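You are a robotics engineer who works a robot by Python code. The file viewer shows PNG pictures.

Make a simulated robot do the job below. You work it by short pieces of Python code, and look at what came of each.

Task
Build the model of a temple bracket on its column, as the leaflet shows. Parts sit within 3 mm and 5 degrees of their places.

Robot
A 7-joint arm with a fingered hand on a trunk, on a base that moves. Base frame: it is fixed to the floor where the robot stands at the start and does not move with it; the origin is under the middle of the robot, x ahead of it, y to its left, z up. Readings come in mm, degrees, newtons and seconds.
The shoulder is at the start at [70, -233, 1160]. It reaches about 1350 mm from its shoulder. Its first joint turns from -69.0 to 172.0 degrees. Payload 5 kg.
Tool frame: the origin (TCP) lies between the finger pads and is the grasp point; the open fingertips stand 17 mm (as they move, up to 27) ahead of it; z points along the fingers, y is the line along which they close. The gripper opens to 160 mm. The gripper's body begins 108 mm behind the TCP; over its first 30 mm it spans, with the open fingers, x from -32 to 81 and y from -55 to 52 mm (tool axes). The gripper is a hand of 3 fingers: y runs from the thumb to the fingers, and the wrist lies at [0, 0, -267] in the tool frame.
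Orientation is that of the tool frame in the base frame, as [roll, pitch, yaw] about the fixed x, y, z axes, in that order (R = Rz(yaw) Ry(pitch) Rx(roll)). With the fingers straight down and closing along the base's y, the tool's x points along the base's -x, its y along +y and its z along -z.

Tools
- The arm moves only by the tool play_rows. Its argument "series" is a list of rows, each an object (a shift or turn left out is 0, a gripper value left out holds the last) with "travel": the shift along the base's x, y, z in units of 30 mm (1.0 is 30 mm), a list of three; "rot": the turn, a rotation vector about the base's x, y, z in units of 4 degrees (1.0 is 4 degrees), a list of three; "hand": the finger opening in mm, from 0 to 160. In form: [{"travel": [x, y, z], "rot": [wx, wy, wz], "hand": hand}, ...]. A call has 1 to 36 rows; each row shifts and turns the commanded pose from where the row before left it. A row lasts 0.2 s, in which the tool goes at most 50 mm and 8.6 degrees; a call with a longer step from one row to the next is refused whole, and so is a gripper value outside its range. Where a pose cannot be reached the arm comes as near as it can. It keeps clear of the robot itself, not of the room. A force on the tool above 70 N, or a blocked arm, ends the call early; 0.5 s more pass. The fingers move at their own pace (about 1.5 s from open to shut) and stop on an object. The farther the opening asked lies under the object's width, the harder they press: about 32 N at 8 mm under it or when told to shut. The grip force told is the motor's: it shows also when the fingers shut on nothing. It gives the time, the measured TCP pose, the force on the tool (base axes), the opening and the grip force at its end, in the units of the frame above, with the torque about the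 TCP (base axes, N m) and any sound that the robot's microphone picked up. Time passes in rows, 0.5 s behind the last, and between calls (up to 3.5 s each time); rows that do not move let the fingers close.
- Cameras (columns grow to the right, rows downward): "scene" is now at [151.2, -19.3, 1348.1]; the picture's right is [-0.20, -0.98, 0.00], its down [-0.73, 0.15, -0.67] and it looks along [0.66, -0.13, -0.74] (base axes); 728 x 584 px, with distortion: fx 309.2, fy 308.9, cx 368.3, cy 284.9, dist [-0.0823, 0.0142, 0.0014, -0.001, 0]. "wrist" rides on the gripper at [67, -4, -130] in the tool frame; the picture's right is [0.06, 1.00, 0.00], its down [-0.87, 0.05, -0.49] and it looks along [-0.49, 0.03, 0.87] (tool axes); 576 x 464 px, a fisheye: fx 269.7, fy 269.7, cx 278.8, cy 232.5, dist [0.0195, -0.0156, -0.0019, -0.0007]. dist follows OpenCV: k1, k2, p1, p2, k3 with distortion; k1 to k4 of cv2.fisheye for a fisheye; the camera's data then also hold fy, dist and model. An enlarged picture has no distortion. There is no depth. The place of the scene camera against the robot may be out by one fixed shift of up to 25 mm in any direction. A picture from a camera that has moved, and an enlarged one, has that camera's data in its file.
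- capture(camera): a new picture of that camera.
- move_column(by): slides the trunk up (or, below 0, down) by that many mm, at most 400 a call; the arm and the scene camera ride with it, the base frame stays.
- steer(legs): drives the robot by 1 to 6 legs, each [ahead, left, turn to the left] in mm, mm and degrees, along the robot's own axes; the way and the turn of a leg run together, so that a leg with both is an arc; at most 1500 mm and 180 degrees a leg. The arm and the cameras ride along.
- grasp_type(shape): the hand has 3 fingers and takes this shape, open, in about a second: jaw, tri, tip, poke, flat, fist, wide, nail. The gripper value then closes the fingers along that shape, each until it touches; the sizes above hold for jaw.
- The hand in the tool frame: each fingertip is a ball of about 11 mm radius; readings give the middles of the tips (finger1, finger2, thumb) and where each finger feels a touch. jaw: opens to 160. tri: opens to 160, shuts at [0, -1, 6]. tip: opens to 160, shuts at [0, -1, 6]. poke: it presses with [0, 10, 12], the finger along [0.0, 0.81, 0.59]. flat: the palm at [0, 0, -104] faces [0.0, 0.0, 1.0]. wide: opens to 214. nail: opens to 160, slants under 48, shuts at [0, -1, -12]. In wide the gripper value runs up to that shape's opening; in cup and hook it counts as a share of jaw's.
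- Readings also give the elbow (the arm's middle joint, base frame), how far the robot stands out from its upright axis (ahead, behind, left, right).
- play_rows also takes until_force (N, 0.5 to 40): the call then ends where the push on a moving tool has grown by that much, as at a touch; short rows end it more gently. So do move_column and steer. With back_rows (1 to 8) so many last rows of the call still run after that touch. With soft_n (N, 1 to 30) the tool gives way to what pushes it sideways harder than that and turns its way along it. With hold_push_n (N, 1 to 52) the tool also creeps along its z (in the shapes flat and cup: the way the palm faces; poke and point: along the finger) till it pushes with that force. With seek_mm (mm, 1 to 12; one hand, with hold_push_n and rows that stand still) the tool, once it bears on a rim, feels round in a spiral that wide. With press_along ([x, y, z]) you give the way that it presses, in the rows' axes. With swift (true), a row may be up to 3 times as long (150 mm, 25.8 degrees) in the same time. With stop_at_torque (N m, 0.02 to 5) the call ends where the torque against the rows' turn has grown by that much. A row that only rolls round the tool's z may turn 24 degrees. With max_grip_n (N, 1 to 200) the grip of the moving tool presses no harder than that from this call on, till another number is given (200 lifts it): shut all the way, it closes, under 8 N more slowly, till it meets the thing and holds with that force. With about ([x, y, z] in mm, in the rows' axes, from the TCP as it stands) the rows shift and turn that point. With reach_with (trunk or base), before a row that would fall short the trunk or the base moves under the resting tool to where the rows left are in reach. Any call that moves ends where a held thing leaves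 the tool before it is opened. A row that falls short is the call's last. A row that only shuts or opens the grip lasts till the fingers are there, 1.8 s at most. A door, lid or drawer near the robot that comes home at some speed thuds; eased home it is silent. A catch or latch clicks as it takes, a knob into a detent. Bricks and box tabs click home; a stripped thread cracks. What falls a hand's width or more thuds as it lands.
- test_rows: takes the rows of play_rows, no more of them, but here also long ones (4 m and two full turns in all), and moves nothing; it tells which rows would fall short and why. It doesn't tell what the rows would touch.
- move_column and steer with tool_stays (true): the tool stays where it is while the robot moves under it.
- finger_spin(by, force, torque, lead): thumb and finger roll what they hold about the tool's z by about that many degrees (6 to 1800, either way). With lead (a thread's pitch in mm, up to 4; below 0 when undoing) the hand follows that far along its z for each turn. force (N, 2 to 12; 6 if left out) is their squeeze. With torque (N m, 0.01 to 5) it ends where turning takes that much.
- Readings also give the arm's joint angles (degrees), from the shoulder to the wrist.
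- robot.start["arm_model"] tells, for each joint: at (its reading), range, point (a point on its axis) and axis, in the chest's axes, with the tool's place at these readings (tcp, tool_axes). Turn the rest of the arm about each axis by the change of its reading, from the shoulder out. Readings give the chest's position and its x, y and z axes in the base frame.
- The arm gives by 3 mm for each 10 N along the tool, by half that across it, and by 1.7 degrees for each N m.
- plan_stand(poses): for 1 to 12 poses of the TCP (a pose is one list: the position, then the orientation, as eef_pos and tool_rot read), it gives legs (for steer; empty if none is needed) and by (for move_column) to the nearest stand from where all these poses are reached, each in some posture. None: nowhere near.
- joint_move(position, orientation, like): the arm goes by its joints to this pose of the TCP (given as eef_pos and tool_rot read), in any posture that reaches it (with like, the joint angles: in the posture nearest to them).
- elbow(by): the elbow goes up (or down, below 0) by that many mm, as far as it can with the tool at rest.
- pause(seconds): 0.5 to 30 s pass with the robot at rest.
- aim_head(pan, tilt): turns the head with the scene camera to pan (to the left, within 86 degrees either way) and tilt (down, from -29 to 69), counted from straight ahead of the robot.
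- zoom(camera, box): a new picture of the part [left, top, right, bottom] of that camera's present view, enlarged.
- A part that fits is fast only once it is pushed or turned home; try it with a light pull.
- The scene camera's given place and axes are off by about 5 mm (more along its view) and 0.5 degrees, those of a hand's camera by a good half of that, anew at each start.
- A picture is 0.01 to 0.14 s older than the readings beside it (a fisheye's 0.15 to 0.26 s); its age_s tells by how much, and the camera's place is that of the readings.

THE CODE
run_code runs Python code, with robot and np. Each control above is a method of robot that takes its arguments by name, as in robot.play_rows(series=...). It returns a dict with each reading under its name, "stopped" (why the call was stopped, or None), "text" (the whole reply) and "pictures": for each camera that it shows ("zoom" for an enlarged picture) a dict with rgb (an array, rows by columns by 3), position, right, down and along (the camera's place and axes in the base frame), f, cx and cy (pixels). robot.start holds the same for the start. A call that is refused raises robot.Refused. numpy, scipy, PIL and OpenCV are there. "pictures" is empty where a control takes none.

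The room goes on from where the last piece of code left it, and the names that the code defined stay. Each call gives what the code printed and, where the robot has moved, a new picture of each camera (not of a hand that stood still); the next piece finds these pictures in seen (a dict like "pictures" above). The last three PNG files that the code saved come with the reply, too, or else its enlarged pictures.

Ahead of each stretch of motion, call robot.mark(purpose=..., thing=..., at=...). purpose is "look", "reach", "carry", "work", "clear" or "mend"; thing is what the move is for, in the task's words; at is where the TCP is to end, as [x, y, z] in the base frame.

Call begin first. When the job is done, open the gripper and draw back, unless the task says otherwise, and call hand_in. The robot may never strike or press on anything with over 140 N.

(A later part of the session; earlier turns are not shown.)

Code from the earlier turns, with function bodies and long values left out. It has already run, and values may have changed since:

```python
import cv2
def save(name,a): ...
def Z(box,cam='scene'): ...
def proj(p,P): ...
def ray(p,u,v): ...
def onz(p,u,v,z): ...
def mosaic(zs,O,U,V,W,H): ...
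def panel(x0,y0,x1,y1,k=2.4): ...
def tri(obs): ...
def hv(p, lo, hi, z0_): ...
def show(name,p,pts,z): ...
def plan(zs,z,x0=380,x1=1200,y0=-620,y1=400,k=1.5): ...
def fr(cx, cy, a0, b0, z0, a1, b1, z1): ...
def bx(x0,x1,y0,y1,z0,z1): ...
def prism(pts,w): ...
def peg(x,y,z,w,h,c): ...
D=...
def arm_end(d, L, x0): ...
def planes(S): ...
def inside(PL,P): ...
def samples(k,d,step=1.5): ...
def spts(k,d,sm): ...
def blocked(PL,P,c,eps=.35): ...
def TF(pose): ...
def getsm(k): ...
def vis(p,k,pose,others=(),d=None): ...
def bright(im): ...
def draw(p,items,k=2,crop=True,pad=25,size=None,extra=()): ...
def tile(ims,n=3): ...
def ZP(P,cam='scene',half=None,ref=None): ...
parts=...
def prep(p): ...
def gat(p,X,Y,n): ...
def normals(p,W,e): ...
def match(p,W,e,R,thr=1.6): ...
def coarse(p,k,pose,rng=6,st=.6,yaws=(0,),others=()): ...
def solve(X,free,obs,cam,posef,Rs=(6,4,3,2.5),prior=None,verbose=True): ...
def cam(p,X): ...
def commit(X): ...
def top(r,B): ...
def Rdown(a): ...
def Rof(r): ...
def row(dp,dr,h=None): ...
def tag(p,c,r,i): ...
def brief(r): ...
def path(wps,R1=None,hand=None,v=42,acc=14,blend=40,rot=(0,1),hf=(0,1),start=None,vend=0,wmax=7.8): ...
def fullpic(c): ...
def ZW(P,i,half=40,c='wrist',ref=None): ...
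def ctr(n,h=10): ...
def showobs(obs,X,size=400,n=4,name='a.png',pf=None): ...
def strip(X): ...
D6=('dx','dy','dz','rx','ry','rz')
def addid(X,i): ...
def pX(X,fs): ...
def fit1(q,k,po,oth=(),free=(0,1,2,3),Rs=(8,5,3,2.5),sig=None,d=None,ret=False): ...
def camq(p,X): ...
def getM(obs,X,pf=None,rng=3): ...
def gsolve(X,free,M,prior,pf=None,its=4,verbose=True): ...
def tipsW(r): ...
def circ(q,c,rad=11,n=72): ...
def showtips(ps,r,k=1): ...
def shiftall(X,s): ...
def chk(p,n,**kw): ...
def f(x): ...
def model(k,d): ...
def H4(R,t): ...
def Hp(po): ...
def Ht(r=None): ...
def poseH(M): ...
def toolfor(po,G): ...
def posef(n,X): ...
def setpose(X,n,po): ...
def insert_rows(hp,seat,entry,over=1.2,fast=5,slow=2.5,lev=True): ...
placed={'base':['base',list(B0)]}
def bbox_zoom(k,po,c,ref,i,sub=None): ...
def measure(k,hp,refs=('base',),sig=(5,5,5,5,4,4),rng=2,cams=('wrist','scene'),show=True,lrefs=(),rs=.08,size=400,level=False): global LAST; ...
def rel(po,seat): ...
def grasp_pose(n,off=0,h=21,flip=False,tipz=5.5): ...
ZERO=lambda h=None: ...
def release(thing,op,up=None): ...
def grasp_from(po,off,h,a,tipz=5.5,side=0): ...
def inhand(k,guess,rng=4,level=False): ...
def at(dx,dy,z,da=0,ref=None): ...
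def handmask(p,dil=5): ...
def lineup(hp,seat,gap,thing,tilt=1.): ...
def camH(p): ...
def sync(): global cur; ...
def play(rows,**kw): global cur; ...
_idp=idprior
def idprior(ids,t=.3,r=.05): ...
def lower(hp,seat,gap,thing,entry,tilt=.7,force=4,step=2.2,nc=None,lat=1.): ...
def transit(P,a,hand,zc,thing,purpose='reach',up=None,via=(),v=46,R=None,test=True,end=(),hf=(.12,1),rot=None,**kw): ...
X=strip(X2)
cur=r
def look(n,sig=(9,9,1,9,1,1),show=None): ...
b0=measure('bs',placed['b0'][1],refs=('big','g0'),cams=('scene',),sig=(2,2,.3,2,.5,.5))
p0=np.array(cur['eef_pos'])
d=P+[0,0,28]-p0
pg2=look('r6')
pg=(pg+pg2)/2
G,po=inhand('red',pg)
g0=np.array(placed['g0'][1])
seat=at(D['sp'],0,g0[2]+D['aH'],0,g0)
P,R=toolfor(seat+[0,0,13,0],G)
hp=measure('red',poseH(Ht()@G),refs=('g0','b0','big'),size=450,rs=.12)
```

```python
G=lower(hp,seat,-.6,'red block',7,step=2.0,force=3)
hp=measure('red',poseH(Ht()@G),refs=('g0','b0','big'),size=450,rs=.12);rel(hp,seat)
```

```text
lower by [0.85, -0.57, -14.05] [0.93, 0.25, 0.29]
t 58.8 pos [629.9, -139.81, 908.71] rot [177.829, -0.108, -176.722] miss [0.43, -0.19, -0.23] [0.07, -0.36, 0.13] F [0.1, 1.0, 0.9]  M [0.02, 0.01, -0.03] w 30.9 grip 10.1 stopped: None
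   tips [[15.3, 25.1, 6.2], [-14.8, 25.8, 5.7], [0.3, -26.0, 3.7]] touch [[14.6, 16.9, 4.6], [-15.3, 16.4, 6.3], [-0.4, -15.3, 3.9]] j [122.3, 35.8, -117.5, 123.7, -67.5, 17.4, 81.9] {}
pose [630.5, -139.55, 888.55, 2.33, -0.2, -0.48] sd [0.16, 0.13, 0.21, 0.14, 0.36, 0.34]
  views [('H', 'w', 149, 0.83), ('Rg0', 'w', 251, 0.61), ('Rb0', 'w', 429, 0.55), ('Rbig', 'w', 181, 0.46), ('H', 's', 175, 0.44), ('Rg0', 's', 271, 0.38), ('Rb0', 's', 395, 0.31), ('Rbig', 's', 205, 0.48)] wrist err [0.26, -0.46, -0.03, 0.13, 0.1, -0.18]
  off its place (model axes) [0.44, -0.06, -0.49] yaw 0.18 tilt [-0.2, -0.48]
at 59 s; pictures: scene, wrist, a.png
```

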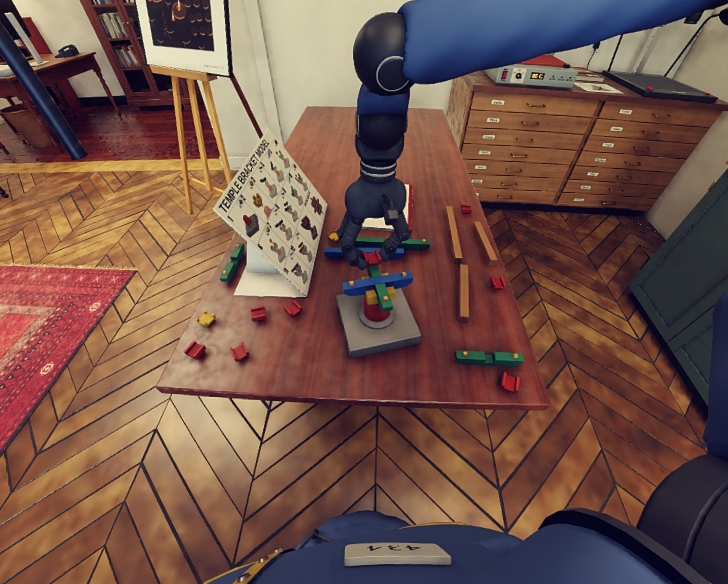

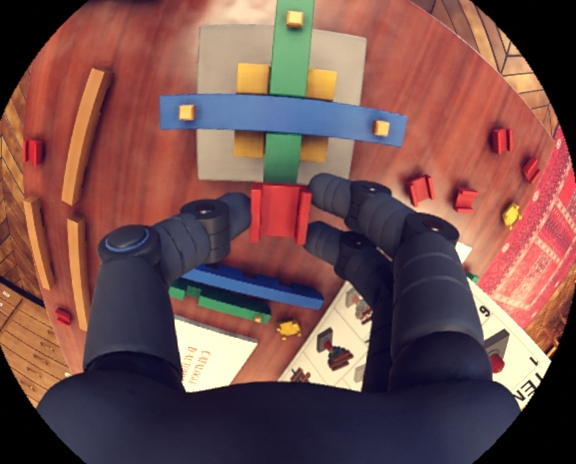

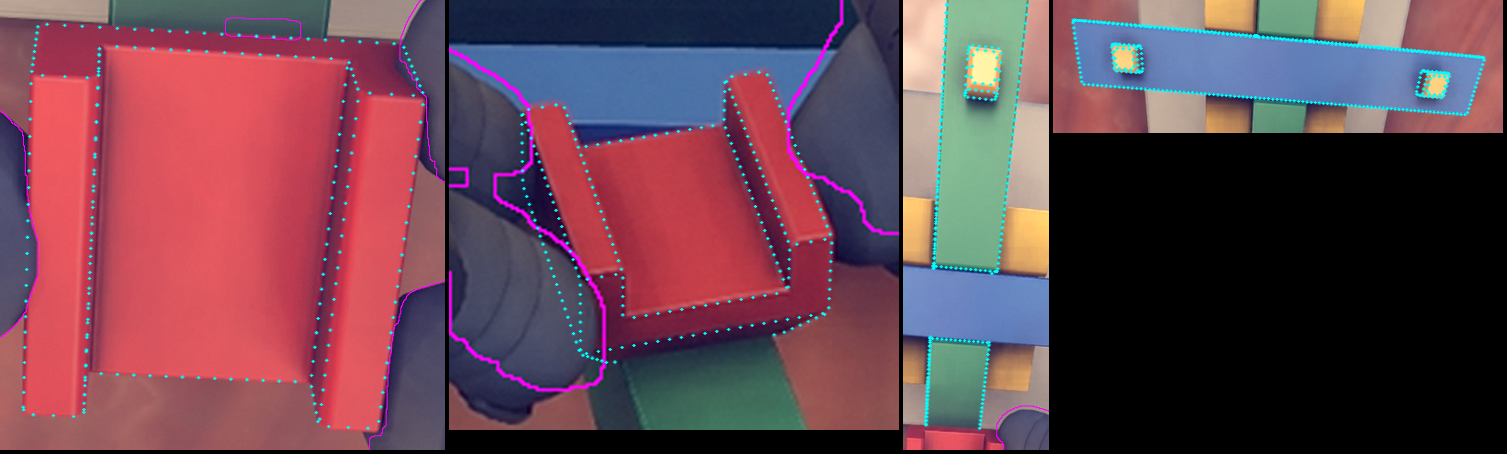

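```python
def setplaced(n,k,hp,seat): placed[n]=[k,[hp[0],hp[1],seat[2],hp[3]]]
setplaced('ra','red',hp,seat)
def pick(n,thing,off=0,h=14,op=46,shut=20,grip=10,zc=950,a_add=0,hov=30,tipz=6,side=.3,**kw):
    global G,pg
    k,po=parts[n];a=po[3]+a_add
    P=grasp_from(po,off,h,a,tipz=tipz,side=side)
    transit(P+[0,0,hov],a,op,zc,thing,**kw)
    return finish_pick(n,thing,off,h,shut,grip,a_add,tipz,side)
def finish_pick(n,thing,off=0,h=14,shut=20,grip=10,a_add=0,tipz=6,side=.3):
    global G,pg
    k=parts[n][0];pg=look(n);pg[3]+=a_add;pg[4:]=0
    P=grasp_from(pg,off,h,pg[3],side=side,tipz=tipz)
    robot.mark(purpose='reach',thing=thing,at=P.tolist())
    play(path([P],Rdown(pg[3]),v=12,acc=6,rot=(0,.5))+[ZERO(shut)],max_grip_n=grip)
    G,po=inhand(k,pg);return po
release('red block',44)
po=pick('r8','red block')
```

```text
t 59.9 pos [630.1, -139.34, 908.41] rot [177.848, -0.106, -176.709] miss [0.2, 0.47, -0.3] [-0.02, -0.0, 0.01] F [-0.7, 0.1, 0.4] [-0.03, 0.24, 0.5] M [-0.01, -0.03, 0.0] w 44.6 grip 0.2 stopped: None
   tips [[15.1, 32.8, 6.3], [-14.7, 31.3, 6.4], [-0.6, -33.0, 3.5]] touch None j [122.3, 35.8, -117.5, 123.7, -67.5, 17.4, 81.9] {}
19 rows; every row is in reach
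t 64.2 pos [969.97, -541.39, 790.03] rot [179.785, -0.163, -105.999] miss [0.46, -0.56, -0.44] [-0.1, 0.25, -0.12] F [0.1, 0.1, -0.3]  M [-0.01, 0.01, -0.02] w 46.8 grip 0.2 stopped: None
   tips [[14.4, 34.0, 5.8], [-15.2, 33.2, 5.4], [0.2, -34.0, 4.0]] touch None j [104.4, 34.7, -130.3, 53.1, -70.6, 27.9, -54.9] {}
r8 seen at [2.06, -0.74, -1.74, 0.15] 193 0.57
t 67.1 pos [971.7, -542.95, 760.36] rot [-179.773, -0.114, -105.589] miss [0.13, -1.38, 1.63] [-0.17, -0.19, 0.14] F [0.3, -0.5, -1.2]  M [0.01, 0.0, 0.01] w 28.8 grip 10.3 stopped: None
   tips [[14.9, 25.3, 6.5], [-15.3, 24.0, 5.9], [-0.8, -26.4, 3.7]] touch [[14.8, 16.0, 6.1], [-15.4, 15.1, 5.7], [0.3, -15.8, 5.7]] j [102.3, 35.0, -129.8, 53.0, -68.5, 26.7, -54.6] {}
in hand: pose [972.01, -542.81, 740.71, 73.42, -0.95, -0.31] in tool [-0.3 -0.2 19.6] n 177 med 0.80 sd [0.12, 0.18, 0.27, 0.14, 0.41, 0.42]
at 67 s; pictures: scene, wrist, c.png
```

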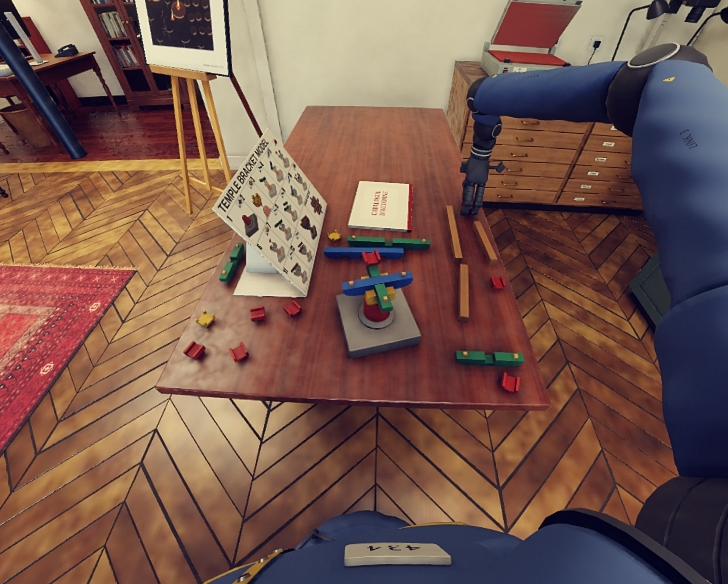

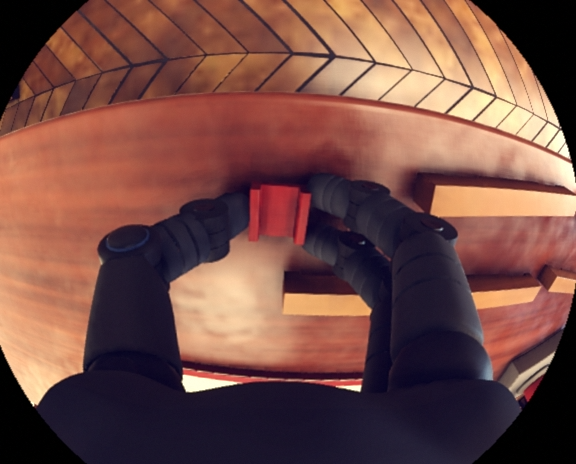

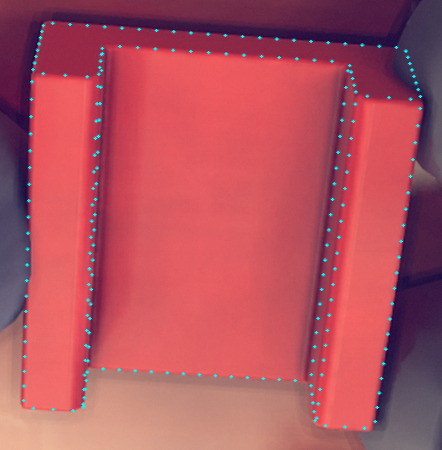

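```python
def carry(k,seat,gap,thing,zc,refs,v=44,roll=0,size=450,rs=.12,**kw):
    global hp
    P,R=toolfor(list(seat+[0,0,gap,0])+[roll,0],G)
    transit(P,None,None,zc,thing,'carry',R=R,v=v,**kw)
    hp=measure(k,poseH(Ht()@G),refs=refs,size=size,rs=rs);rel(hp,seat);return hp
seat=at(-D['sp'],0,g0[2]+D['aH'],0,g0)
hp=carry('red',seat,13,'red block',965,('g0','b0','big'),roll=.7)
```

```text
22 rows; every row is in reach
t 72.4 pos [520.26, -142.05, 921.37] rot [178.322, -0.26, -176.909] miss [-1.81, 1.81, -0.31] [0.25, -0.12, -0.06] F [0.5, 0.1, -0.3]  M [-0.02, 0.01, 0.01] w 29.0 grip 10.1 stopped: None
   tips [[14.9, 25.3, 6.5], [-15.3, 24.0, 5.9], [-0.8, -26.4, 3.7]] touch [[14.8, 16.2, 6.0], [-16.0, 14.3, 6.1], [0.0, -16.4, 4.6]] j [125.8, 38.0, -114.7, 137.9, -67.1, 17.3, 94.4] {}
pose [519.66, -141.65, 901.9, 2.06, 1.24, 0.05] sd [0.2, 0.14, 0.26, 0.15, 0.35, 0.33]
  views [('H', 'w', 158, 0.63), ('Rg0', 'w', 134, 0.46), ('Rb0', 'w', 139, 0.27), ('Rbig', 'w', 53, 0.4), ('H', 's', 179, 0.35), ('Rg0', 's', 142, 0.33), ('Rb0', 's', 159, 0.47), ('Rbig', 's', 38, 0.81)] wrist err [-0.65, -0.08, 0.12, 0.05, 0.11, -0.06]
  off its place (model axes) [-2.42, 2.02, 12.86] yaw -0.09 tilt [1.24, 0.05]
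at 72 s; pictures: scene, wrist, a.png
```

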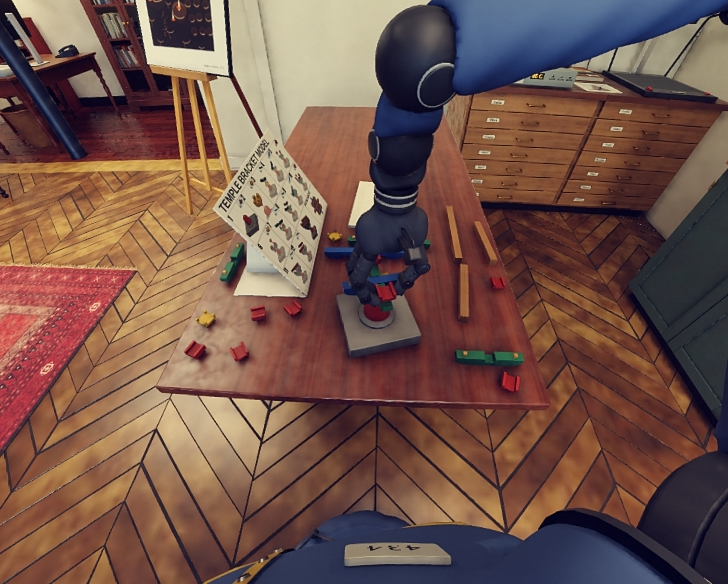

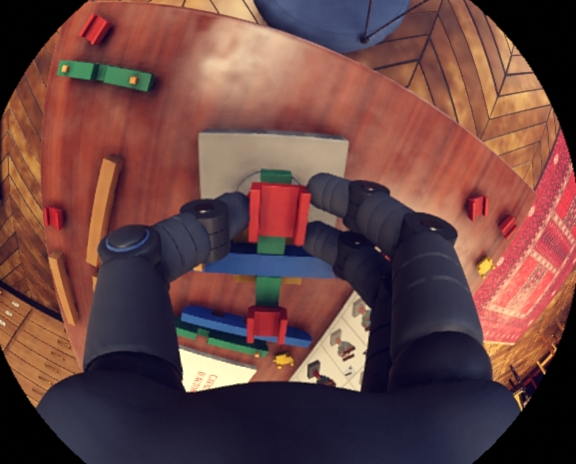

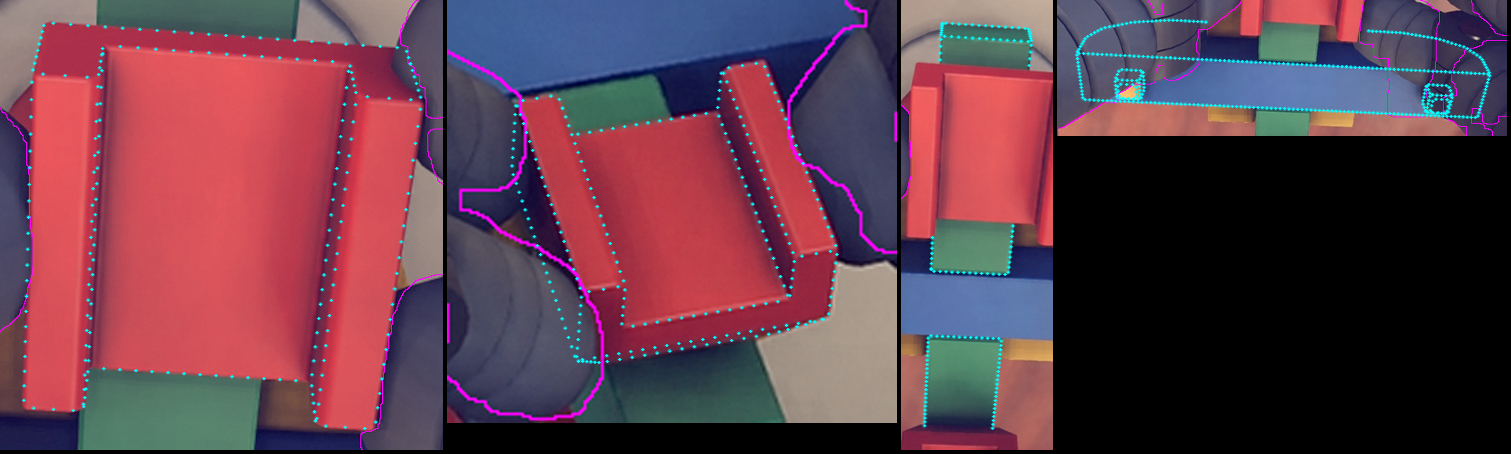

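```python
def settle(k,seat,entry,endgap,thing,refs,tol=1.6,step=2.0,force=3,size=450,rs=.12):
    """line up (if needed) and lower into place"""
    global G,hp
    if np.linalg.norm(hp[:2]-seat[:2])>tol:
        G=lineup(hp,seat,min(entry+2.5,hp[2]-seat[2]-1),thing,tilt=.7)
        hp=measure(k,poseH(Ht()@G),refs=refs,size=size,rs=rs,show=False);rel(hp,seat)
        assert np.linalg.norm(hp[:2]-seat[:2])<2.2
    G=lower(hp,seat,endgap,thing,entry,step=step,force=force,tilt=.5)
    hp=measure(k,poseH(Ht()@G),refs=refs,size=size,rs=rs);rel(hp,seat);return hp
hp=settle('red',seat,7,-.6,'red block',('g0','b0','big','ra','base'))
```

```text
line up by [2.49, -1.6, -3.36] [-0.87, -0.06, 0.09]
t 73.3 pos [521.65, -143.49, 918.37] rot [179.141, -0.526, -176.874] miss [-1.1, 0.16, 0.36] [0.04, 0.28, -0.05] F [0.3, 0.5, -0.8]  M [0.0, 0.01, 0.0] w 29.0 grip 10.1 stopped: None
   tips [[14.9, 25.3, 6.5], [-15.3, 24.0, 5.9], [-0.8, -26.4, 3.7]] touch [[15.1, 16.3, 6.3], [-14.0, 15.8, 6.5], [0.5, -16.6, 5.3]] j [125.6, 37.4, -115.1, 137.4, -67.6, 17.4, 94.2] {}
pose [522.58, -143.86, 898.48, 1.63, -0.76, -0.19] sd [0.18, 0.12, 0.22, 0.14, 0.33, 0.37]
  views [('H', 'w', 161, 0.72), ('Rg0', 'w', 140, 0.45), ('Rb0', 'w', 141, 0.2), ('Rbig', 'w', 66, 0.3), ('Rra', 'w', 205, 0.62), ('Rbase', 'w', 111, 0.34), ('H', 's', 182, 0.41), ('Rg0', 's', 134, 0.25), ('Rb0', 's', 164, 0.49), ('Rbig', 's', 40, 0.51), ('Rra', 's', 74, 0.32), ('Rbase', 's', 129, 0.34)] wrist err [0.7, -0.18, 0.06, 0.06, 0.12, -0.1]
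  off its place (model axes) [0.38, -0.33, 9.45] yaw -0.52 tilt [-0.76, -0.19]
lower by [-0.36, 0.17, -10.04] [0.38, 0.11, 0.52]
t 74.8 pos [522.88, -142.6, 908.69] rot [178.785, -0.454, -176.358] miss [1.59, 0.72, 0.36] [-0.02, -0.16, -0.01] F [-0.6, 0.2, 1.6]  M [0.04, -0.02, 0.01] w 29.0 grip 10.2 stopped: None
   tips [[14.9, 25.3, 6.5], [-15.3, 24.0, 5.9], [-0.8, -26.4, 3.7]] touch [[15.0, 15.9, 5.6], [-15.6, 16.5, 6.1], [0.0, -16.1, 4.5]] j [124.5, 37.7, -115.4, 137.5, -67.1, 16.0, 93.4] {}
pose [522.93, -143.51, 889.03, 2.2, -0.46, -0.6] sd [0.18, 0.12, 0.22, 0.13, 0.33, 0.38]
  views [('H', 'w', 159, 0.72), ('Rg0', 'w', 142, 0.46), ('Rb0', 'w', 161, 0.29), ('Rbig', 'w', 56, 0.45), ('Rra', 'w', 212, 0.77), ('Rbase', 'w', 113, 0.3), ('H', 's', 193, 0.6), ('Rg0', 's', 134, 0.36), ('Rb0', 's', 190, 0.58), ('Rbig', 's', 29, 0.65), ('Rra', 's', 60, 0.77), ('Rbase', 's', 133, 0.45)] wrist err [-0.35, -1.28, 0.45, 0.2, 0.09, 0.01]
  off its place (model axes) [0.75, 0.01, -0.01] yaw 0.06 tilt [-0.46, -0.6]
at 75 s; pictures: scene, wrist, a.png
```

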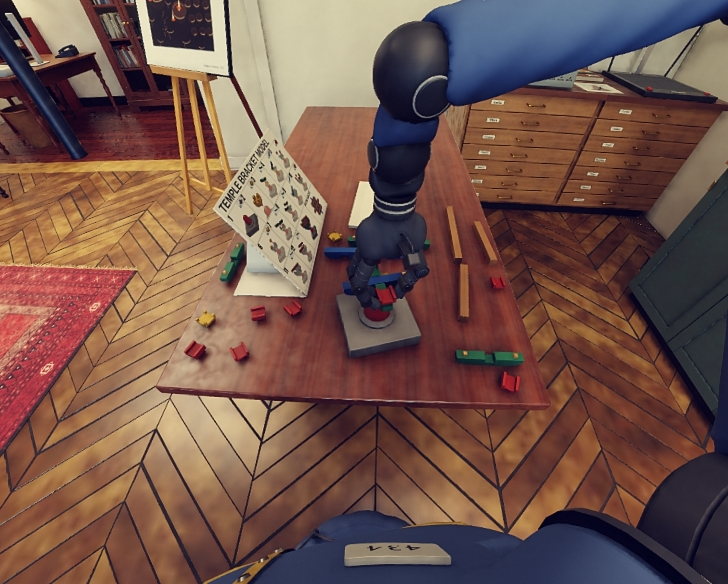

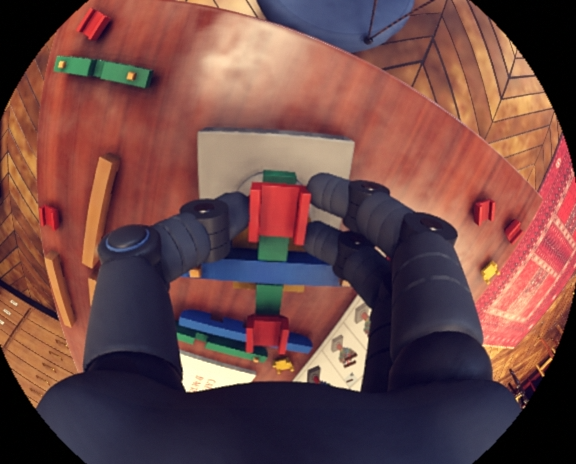

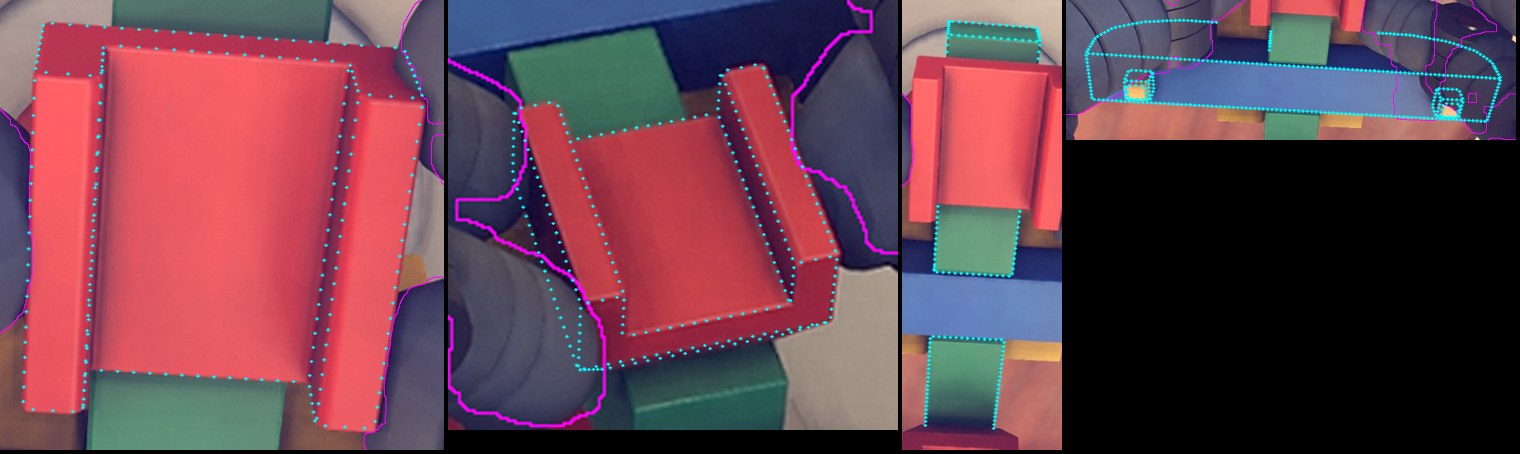

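```python
setplaced('rb','red',hp,seat)
release('red block',44)
k,po=parts['y2'];a=po[3]-90
P=grasp_from(po,0,13.5,a,tipz=6,side=.3)
r=transit(P+[0,0,35],a,44,960,'small yellow block')
pg=look('y2',show='c.png')
save('a.png',bright(ZW(ctr('y2',50),None,60,'scene')['rgb']))
```

```text
t 76.0 pos [522.71, -143.14, 907.97] rot [178.749, -0.393, -176.38] miss [-0.17, -0.54, -0.72] [0.04, -0.06, -0.02] F [0.1, -0.5, 0.4] [-0.08, 0.33, 1.13] M [0.0, -0.05, -0.02] w 44.1 grip 0.2 stopped: None
   tips [[14.8, 32.0, 6.2], [-14.5, 33.2, 5.4], [0.6, -34.3, 5.1]] touch None j [124.4, 37.7, -115.4, 137.5, -67.1, 15.9, 93.4] {}
16 rows; every row is in reach
t 79.7 pos [904.78, -82.91, 795.11] rot [-179.848, -0.07, 116.417] miss [-0.8, 0.85, 0.14] [-0.0, 0.17, 0.05] F [0.3, -0.1, -0.4]  M [0.01, -0.03, 0.01] w 44.1 grip 0.1 stopped: None
   tips [[14.8, 32.0, 6.2], [-14.5, 33.2, 5.4], [0.6, -34.3, 5.1]] touch None j [105.8, 16.8, -120.1, 77.7, -68.4, 19.8, 124.2] {}
y2 seen at [1.56, 0.48, -0.35, -0.05] 184 0.52
at 80 s; pictures: scene, wrist, c.png, a.png
```

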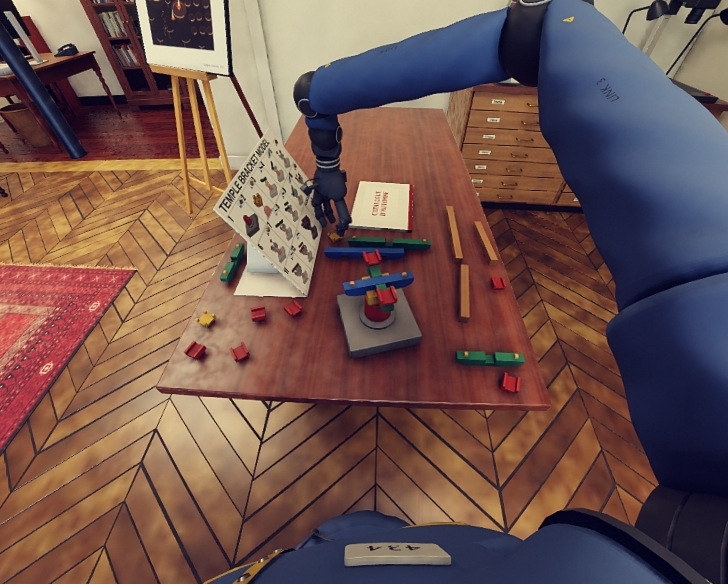

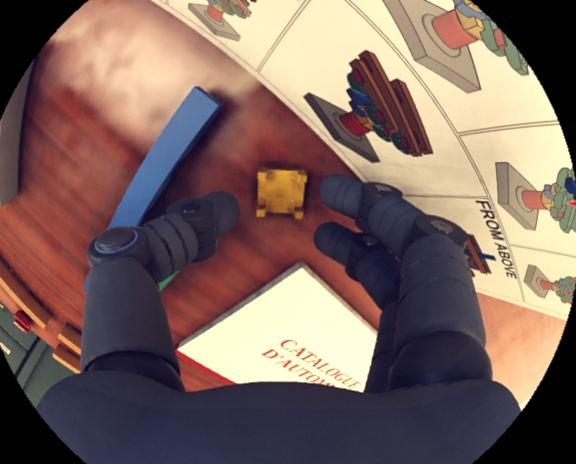

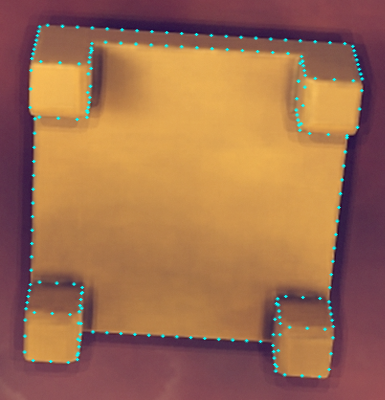

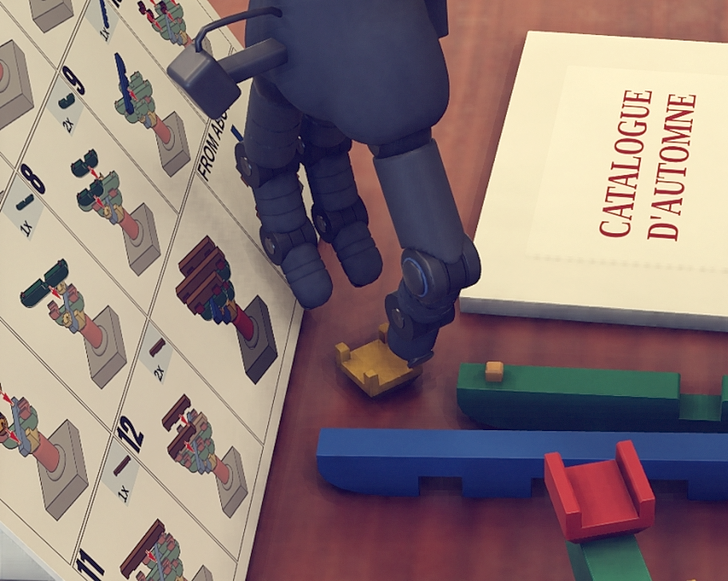

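```python
po=finish_pick('y2','small yellow block',h=13.3,grip=8,a_add=-90)
```

```text
y2 seen at [1.56, 0.48, -0.35, -0.05] 185 0.51
t 82.1 pos [909.07, -82.37, 757.6] rot [-179.896, -0.087, 116.524] miss [1.93, 0.91, -1.81] [0.03, 0.13, 0.21] F [1.1, 0.2, 0.6]  M [0.02, -0.03, 0.01] w 29.7 grip 8.6 stopped: None
   tips [[15.0, 24.5, 6.1], [-15.2, 25.7, 6.4], [0.0, -26.5, 3.8]] touch [[15.8, 15.3, 5.8], [-15.3, 15.8, 7.1], [0.3, -15.7, 6.6]] j [103.5, 16.3, -121.0, 76.6, -66.5, 18.4, 124.1] {}
in hand: pose [908.78, -82.03, 738.69, -63.35, 0.06, 0.46] in tool [ 0.4 -0.1 18.9] n 157 med 0.40 sd [0.13, 0.15, 0.27, 0.14, 0.41, 0.33]
at 82 s; pictures: scene, wrist, c.png
```

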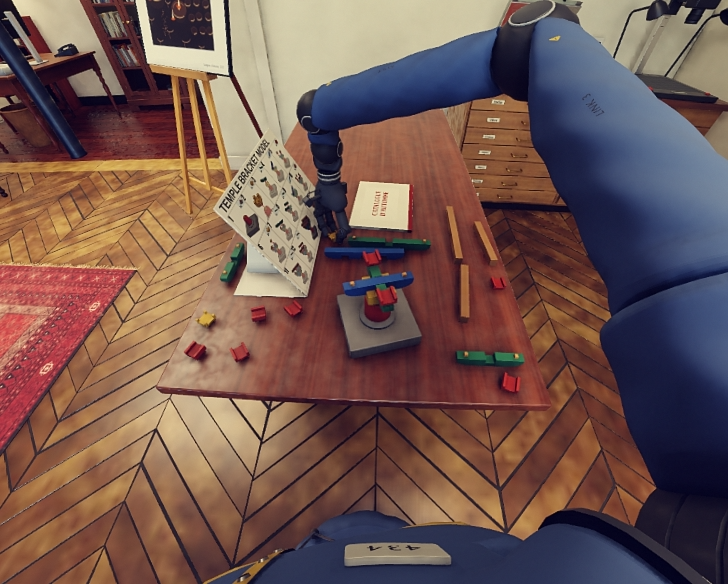

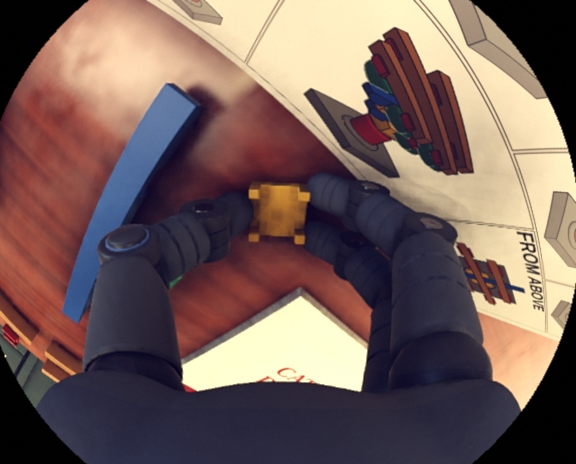

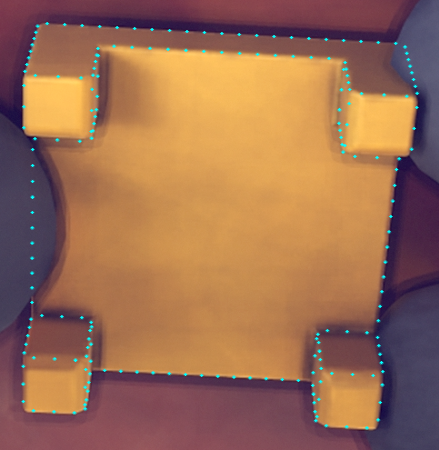

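```python
b0=np.array(placed['b0'][1])
seat=at(-D['sp'],0,b0[2]+D['aH'],-90,b0)
hp=carry('yel',seat,13,'small yellow block',965,('b0','g0','big','base'))
```

```text
17 rows; every row is in reach
t 85.9 pos [576.41, -197.89, 921.99] rot [-179.834, 0.427, -178.69] miss [-1.71, -2.86, 1.04] [-0.01, -0.06, -0.24] F [-0.3, -0.4, 0.1]  M [-0.02, 0.05, -0.01] w 29.8 grip 7.9 stopped: None
   tips [[15.0, 24.5, 6.1], [-15.3, 24.1, 6.3], [0.0, -26.5, 3.8]] touch [[15.8, 15.0, 6.4], [-14.1, 15.4, 6.3], [0.2, -15.2, 7.2]] j [128.2, 41.0, -121.1, 131.7, -68.4, 17.4, 84.9] {}
pose [577.11, -197.66, 903.43, 1.26, 0.7, -0.86] sd [0.2, 0.14, 0.23, 0.15, 0.36, 0.31]
  views [('H', 'w', 148, 0.6), ('Rb0', 'w', 100, 2.66), ('Rg0', 'w', 75, 1.96), ('Rbig', 'w', 72, 2.11), ('Rbase', 'w', 68, 0.45), ('H', 's', 166, 0.81), ('Rb0', 's', 316, 0.76), ('Rg0', 's', 192, 0.52), ('Rbig', 's', 155, 0.41), ('Rbase', 's', 136, 0.38)] wrist err [-0.06, 0.23, 0.32, 0.21, -0.25, -0.13]
  off its place (model axes) [-0.85, -2.46, 14.39] yaw -0.42 tilt [0.7, -0.86]
at 86 s; pictures: scene, wrist, a.png
```

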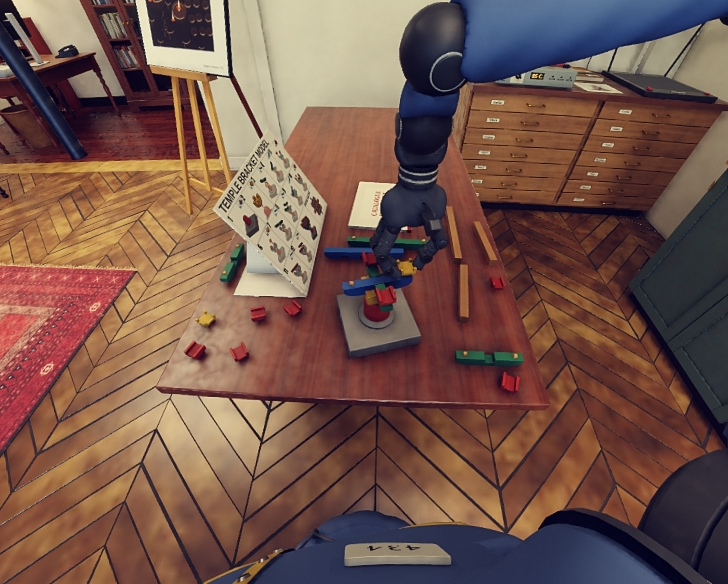

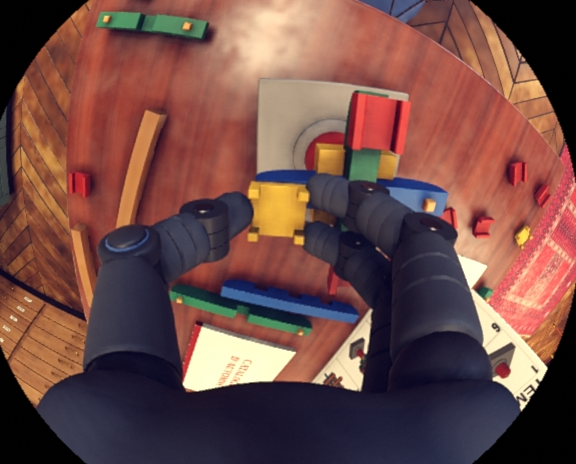

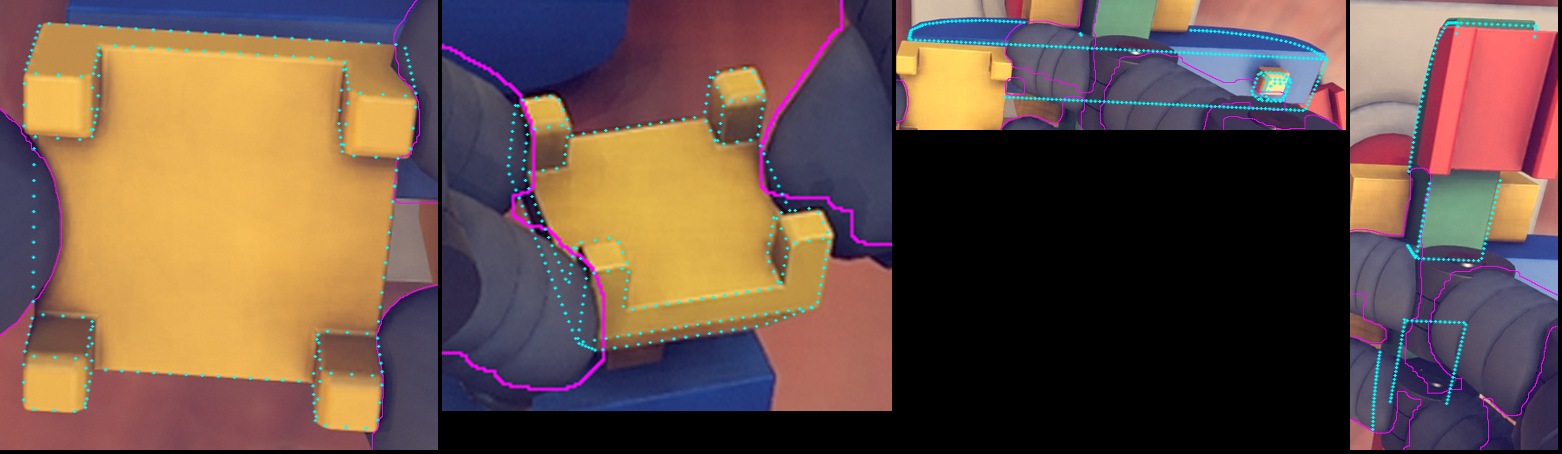

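```python
def handmask(p,dil=5):
    im=cv2.GaussianBlur(p['rgb'].astype(np.float32),(0,0),1.5)+6;R,G_,B=im[...,0],im[...,1],im[...,2];mx=im.max(2)
    if p['cam']=='wrist': m=(B>R*.92)&(B<R*1.95)&(G_>R*.7)&(G_<B*1.0)&(G_<R*1.3)&(B-R<50)&(mx<130)
    else: m=(B>R*.9)&(B<R*1.6)&(G_>R*.78)&(G_<B*1.1)&(G_<R*1.17)&(mx<92)
    m=cv2.morphologyEx(m.astype(np.uint8),cv2.MORPH_CLOSE,np.ones((3,3),np.uint8))
    m=cv2.morphologyEx(m,cv2.MORPH_OPEN,cv2.getStructuringElement(cv2.MORPH_ELLIPSE,(13,13)))
    m=cv2.morphologyEx(m,cv2.MORPH_CLOSE,cv2.getStructuringElement(cv2.MORPH_ELLIPSE,(17,17)))
    p['mask']=cv2.dilate(m,cv2.getStructuringElement(cv2.MORPH_ELLIPSE,(2*dil+1,2*dil+1)))>0;return p
_measure0=measure
def measure(k,hp,refs=('base',),show=True,size=400,rs=.12,upd=False,**kw):
    """first the separate matches, then two rounds matched at the joint solution"""
    import io,contextlib
    with contextlib.redirect_stdout(io.StringIO()): _measure0(k,hp,refs=refs,show=False,rs=rs,**kw)
    global LAST
    Y,M,obs,iw=LAST;is_='s'+iw[1:];fr_=list(Y['_sd']);hp=np.array(list(hp)+[0]*(6-len(hp)),float)
    prr={'H:'+a:(v,s_) for a,v,s_ in zip('xyzauv',hp,kw.get('sig',(5,5,5,5,4,4)))}
    prr.update(_idp([iw+':'+a for a in D6],.7,.2));prr.update(_idp([is_+':'+a for a in D6],.06,.01))
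    allp={**{n:parts[n] for n in kw.get('lrefs',())},**placed}
    for n in list(refs)+list(kw.get('lrefs',())):
        for a,v in zip('xyza',allp[n][1]): prr['R%s:%s'%(n,a)]=(v,(.1 if n=='base' or a=='z' else rs*(1.5 if a=='a' else 1)) if n in placed else .25)
    for R in(5,3):
        M=[];out=np.array(posef('H',Y))
        for p,kk,nm,oth in obs:
            q=camq(p,Y);oth=[(k,out) if (o[0]==k and len(o[1])==6 and isinstance(o[1],np.ndarray)) else o for o in oth]
            sm,W,e_=vis(q,kk,posef(nm,Y),oth)
            if len(W)<20: continue
            ok,uv,n_,w=match(q,W,e_,R)
            if ok.sum()>20: M.append((p,kk,nm,sm[ok],uv[ok],n_[ok],w[ok],None))
        Y=gsolve(Y,fr_,M,prr,verbose=False)
    out=np.array(posef('H',Y));LAST=(Y,M,obs,iw)
    print('pose',np.round(out,2).tolist(),'sd',[round(float(Y['_sd']['H:'+a]),2) for a in 'xyzauv'])
    print('  views',' '.join('%s/%s:%d:%.2f'%(m[2],m[0]['cam'][0],len(m[3]),r_) for m,r_ in zip(M,Y['_r'])),'wrist err',[round(float(Y[iw+':'+a]),2) for a in D6])
    print('  refs moved',{n:np.round(np.array(posef('R'+n,Y))[[0,1,3]]-np.array(placed[n][1])[[0,1,3]],2).tolist() for n in refs if n!='base'})
    if upd:
        for n in refs:
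            if n!='base': placed[n][1]=list(np.array(posef('R'+n,Y))[:4])
    if show:
        ob=[(p,kk,nm,[(k,out) if (o[0]==k and len(o[1])==6 and isinstance(o[1],np.ndarray)) else o for o in oth]) for p,kk,nm,oth in obs if any(m[0] is p for m in M)]
        ob.sort(key=lambda o:(o[2]!='H',o[2]!='R'+refs[0]));showobs(ob[:4],Y,size=size)
    return out
hp=measure('yel',hp,refs=('b0','g0','big','rb','base'),rs=.4,upd=True,size=450)
b0=np.array(placed['b0'][1]);seat=at(-D['sp'],0,b0[2]+D['aH'],-90,b0);rel(hp,seat)
```

```text
pose [576.75, -197.57, 903.47, 1.18, 0.84, -0.92] sd [0.21, 0.15, 0.21, 0.14, 0.35, 0.29]
  views H/w:159:0.66 Rb0/w:58:0.78 Rg0/w:60:1.23 Rbig/w:75:1.46 Rrb/w:79:1.26 Rbase/w:66:0.40 H/s:163:0.45 Rb0/s:324:0.32 Rg0/s:194:0.36 Rbig/s:161:0.55 Rrb/s:248:0.52 Rbase/s:135:0.39 wrist err [-0.57, 0.71, 0.31, 0.08, -0.31, -0.22]
  refs moved {'b0': [-0.01, 0.16, 0.69], 'g0': [-0.04, 0.02, 0.69], 'big': [-0.46, -0.12, 0.07], 'rb': [-0.07, -0.52, 0.26]}
  off its place (model axes) [-1.84, -2.5, 14.41] yaw -1.18 tilt [0.84, -0.92]
at 86 s; pictures: a.png
```

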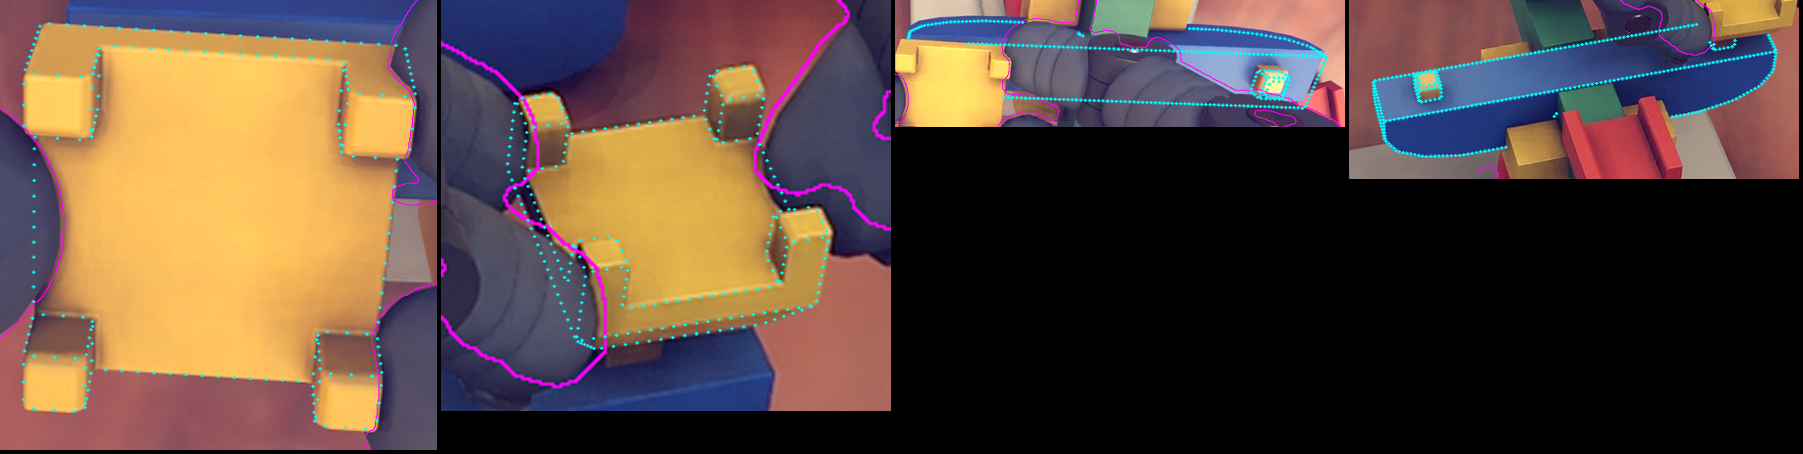

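```python
def settle(k,seatf,entry,endgap,thing,refs,tol=1.6,step=2.0,force=3,size=450,rs=.3):
    """line up (if needed) and lower into place"""
    global G,hp,seat
    seat=seatf()
    if np.linalg.norm(hp[:2]-seat[:2])>tol:
        G=lineup(hp,seat,min(entry+2.5,hp[2]-seat[2]-1),thing,tilt=.7)
        hp=measure(k,poseH(Ht()@G),refs=refs,size=size,rs=rs,show=False,upd=True);seat=seatf();rel(hp,seat)
        assert np.linalg.norm(hp[:2]-seat[:2])<2.2
    G=lower(hp,seat,endgap,thing,entry,step=step,force=force,tilt=.5)
    hp=measure(k,poseH(Ht()@G),refs=refs,size=size,rs=rs,upd=True);seat=seatf();rel(hp,seat);return hp
def carry(k,seatf,gap,thing,zc,refs,v=44,roll=0,size=450,rs=.35,**kw):
    global hp,seat
    seat=seatf();P,R=toolfor(list(seat+[0,0,gap,0])+[roll,0],G)
    transit(P,None,None,zc,thing,'carry',R=R,v=v,**kw)
    hp=measure(k,poseH(Ht()@G),refs=refs,size=size,rs=rs,upd=True,rng=3);seat=seatf();rel(hp,seat);return hp
def onpeg(n,x,da=0):
    def f():
        r_=np.array(placed[n][1]);return at(x,0,r_[2]+D['aH'],da,r_)
    return f
hp=settle('yel',onpeg('b0',-D['sp'],-90),7,-.6,'small yellow block',('b0','g0','big','rb','base'))
```

```text
line up by [1.92, 2.77, -4.9] [-0.6, 0.62, 1.18]
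t 86.7 pos [576.34, -194.57, 917.36] rot [-179.055, -0.432, -177.609] miss [-1.99, 0.55, 0.27] [-0.2, 0.21, -0.1] F [0.3, 0.8, -0.3]  M [-0.02, -0.01, 0.0] w 29.8 grip 8.0 stopped: None
   tips [[15.0, 24.5, 6.1], [-15.3, 24.1, 6.3], [0.0, -26.5, 3.8]] touch [[14.6, 14.7, 5.6], [-15.1, 16.1, 6.5], [-0.4, -15.5, 6.8]] j [127.5, 39.9, -121.3, 131.0, -68.7, 17.6, 84.0] {}
pose [577.01, -195.16, 898.55, 2.27, 0.59, 0.36] sd [0.2, 0.14, 0.21, 0.14, 0.35, 0.29]
  views H/w:156:0.51 Rb0/w:49:0.66 Rg0/w:60:0.42 Rbig/w:67:0.56 Rrb/w:100:0.58 Rbase/w:66:0.65 H/s:165:0.34 Rb0/s:303:0.30 Rg0/s:192:0.28 Rbig/s:162:0.71 Rrb/s:248:0.47 Rbase/s:135:0.37 wrist err [0.51, -0.5, -0.11, 0.2, -0.19, -0.16]
  refs moved {'b0': [-0.01, -0.01, 0.21], 'g0': [-0.26, 0.07, -0.04], 'big': [-0.0, -0.14, 0.2], 'rb': [-0.19, 0.03, -0.02]}
  off its place (model axes) [-1.65, -0.1, 9.46] yaw -0.30 tilt [0.59, 0.36]
lower by [1.58, 0.27, -10.07] [-0.29, -0.19, 0.3]
t 88.2 pos [581.61, -193.58, 911.57] rot [-179.075, 0.014, -177.088] miss [3.69, 0.72, 4.28] [0.33, -0.25, 0.22] F [-0.1, -0.7, -0.3]  M [0.01, 0.01, -0.03] w 30.2 grip 8.0 stopped: stopped in row 5: the force on the tool changed by as much as was asked; the commanded pose now lies on the row's line, as far along as the tool got
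   tips [[15.0, 24.5, 6.1], [-15.3, 24.1, 6.3], [0.0, -26.5, 3.8]] touch [[15.0, 14.6, 6.0], [-15.4, 14.4, 6.0], [-0.2, -16.1, 7.2]] j [127.1, 39.8, -121.2, 131.0, -68.6, 16.7, 83.6] {'stopped in row 5': "the force on the tool changed by as much as was asked; the commanded pose now lies on the row's line, as far along as the tool got"}
pose [580.67, -194.48, 893.18, 3.37, 1.38, 0.45] sd [0.19, 0.14, 0.2, 0.14, 0.36, 0.3]
  views H/w:158:0.56 Rb0/w:87:0.97 Rg0/w:67:1.05 Rbig/w:119:0.67 Rrb/w:114:0.41 Rbase/w:70:0.44 H/s:166:0.36 Rb0/s:97:0.98 Rg0/s:180:0.98 Rbig/s:154:0.98 Rrb/s:228:0.66 Rbase/s:135:0.29 wrist err [-0.33, -0.98, 0.59, 0.11, 0.15, 0.16]
  refs moved {'b0': [-0.54, -0.64, -0.66], 'g0': [0.19, -0.07, -0.37], 'big': [0.33, 0.35, 0.09], 'rb': [-0.16, -0.7, -0.29]}
  off its place (model axes) [3.23, 1.0, 4.14] yaw 1.46 tilt [1.38, 0.45]
at 88 s; pictures: scene, wrist, a.png
```

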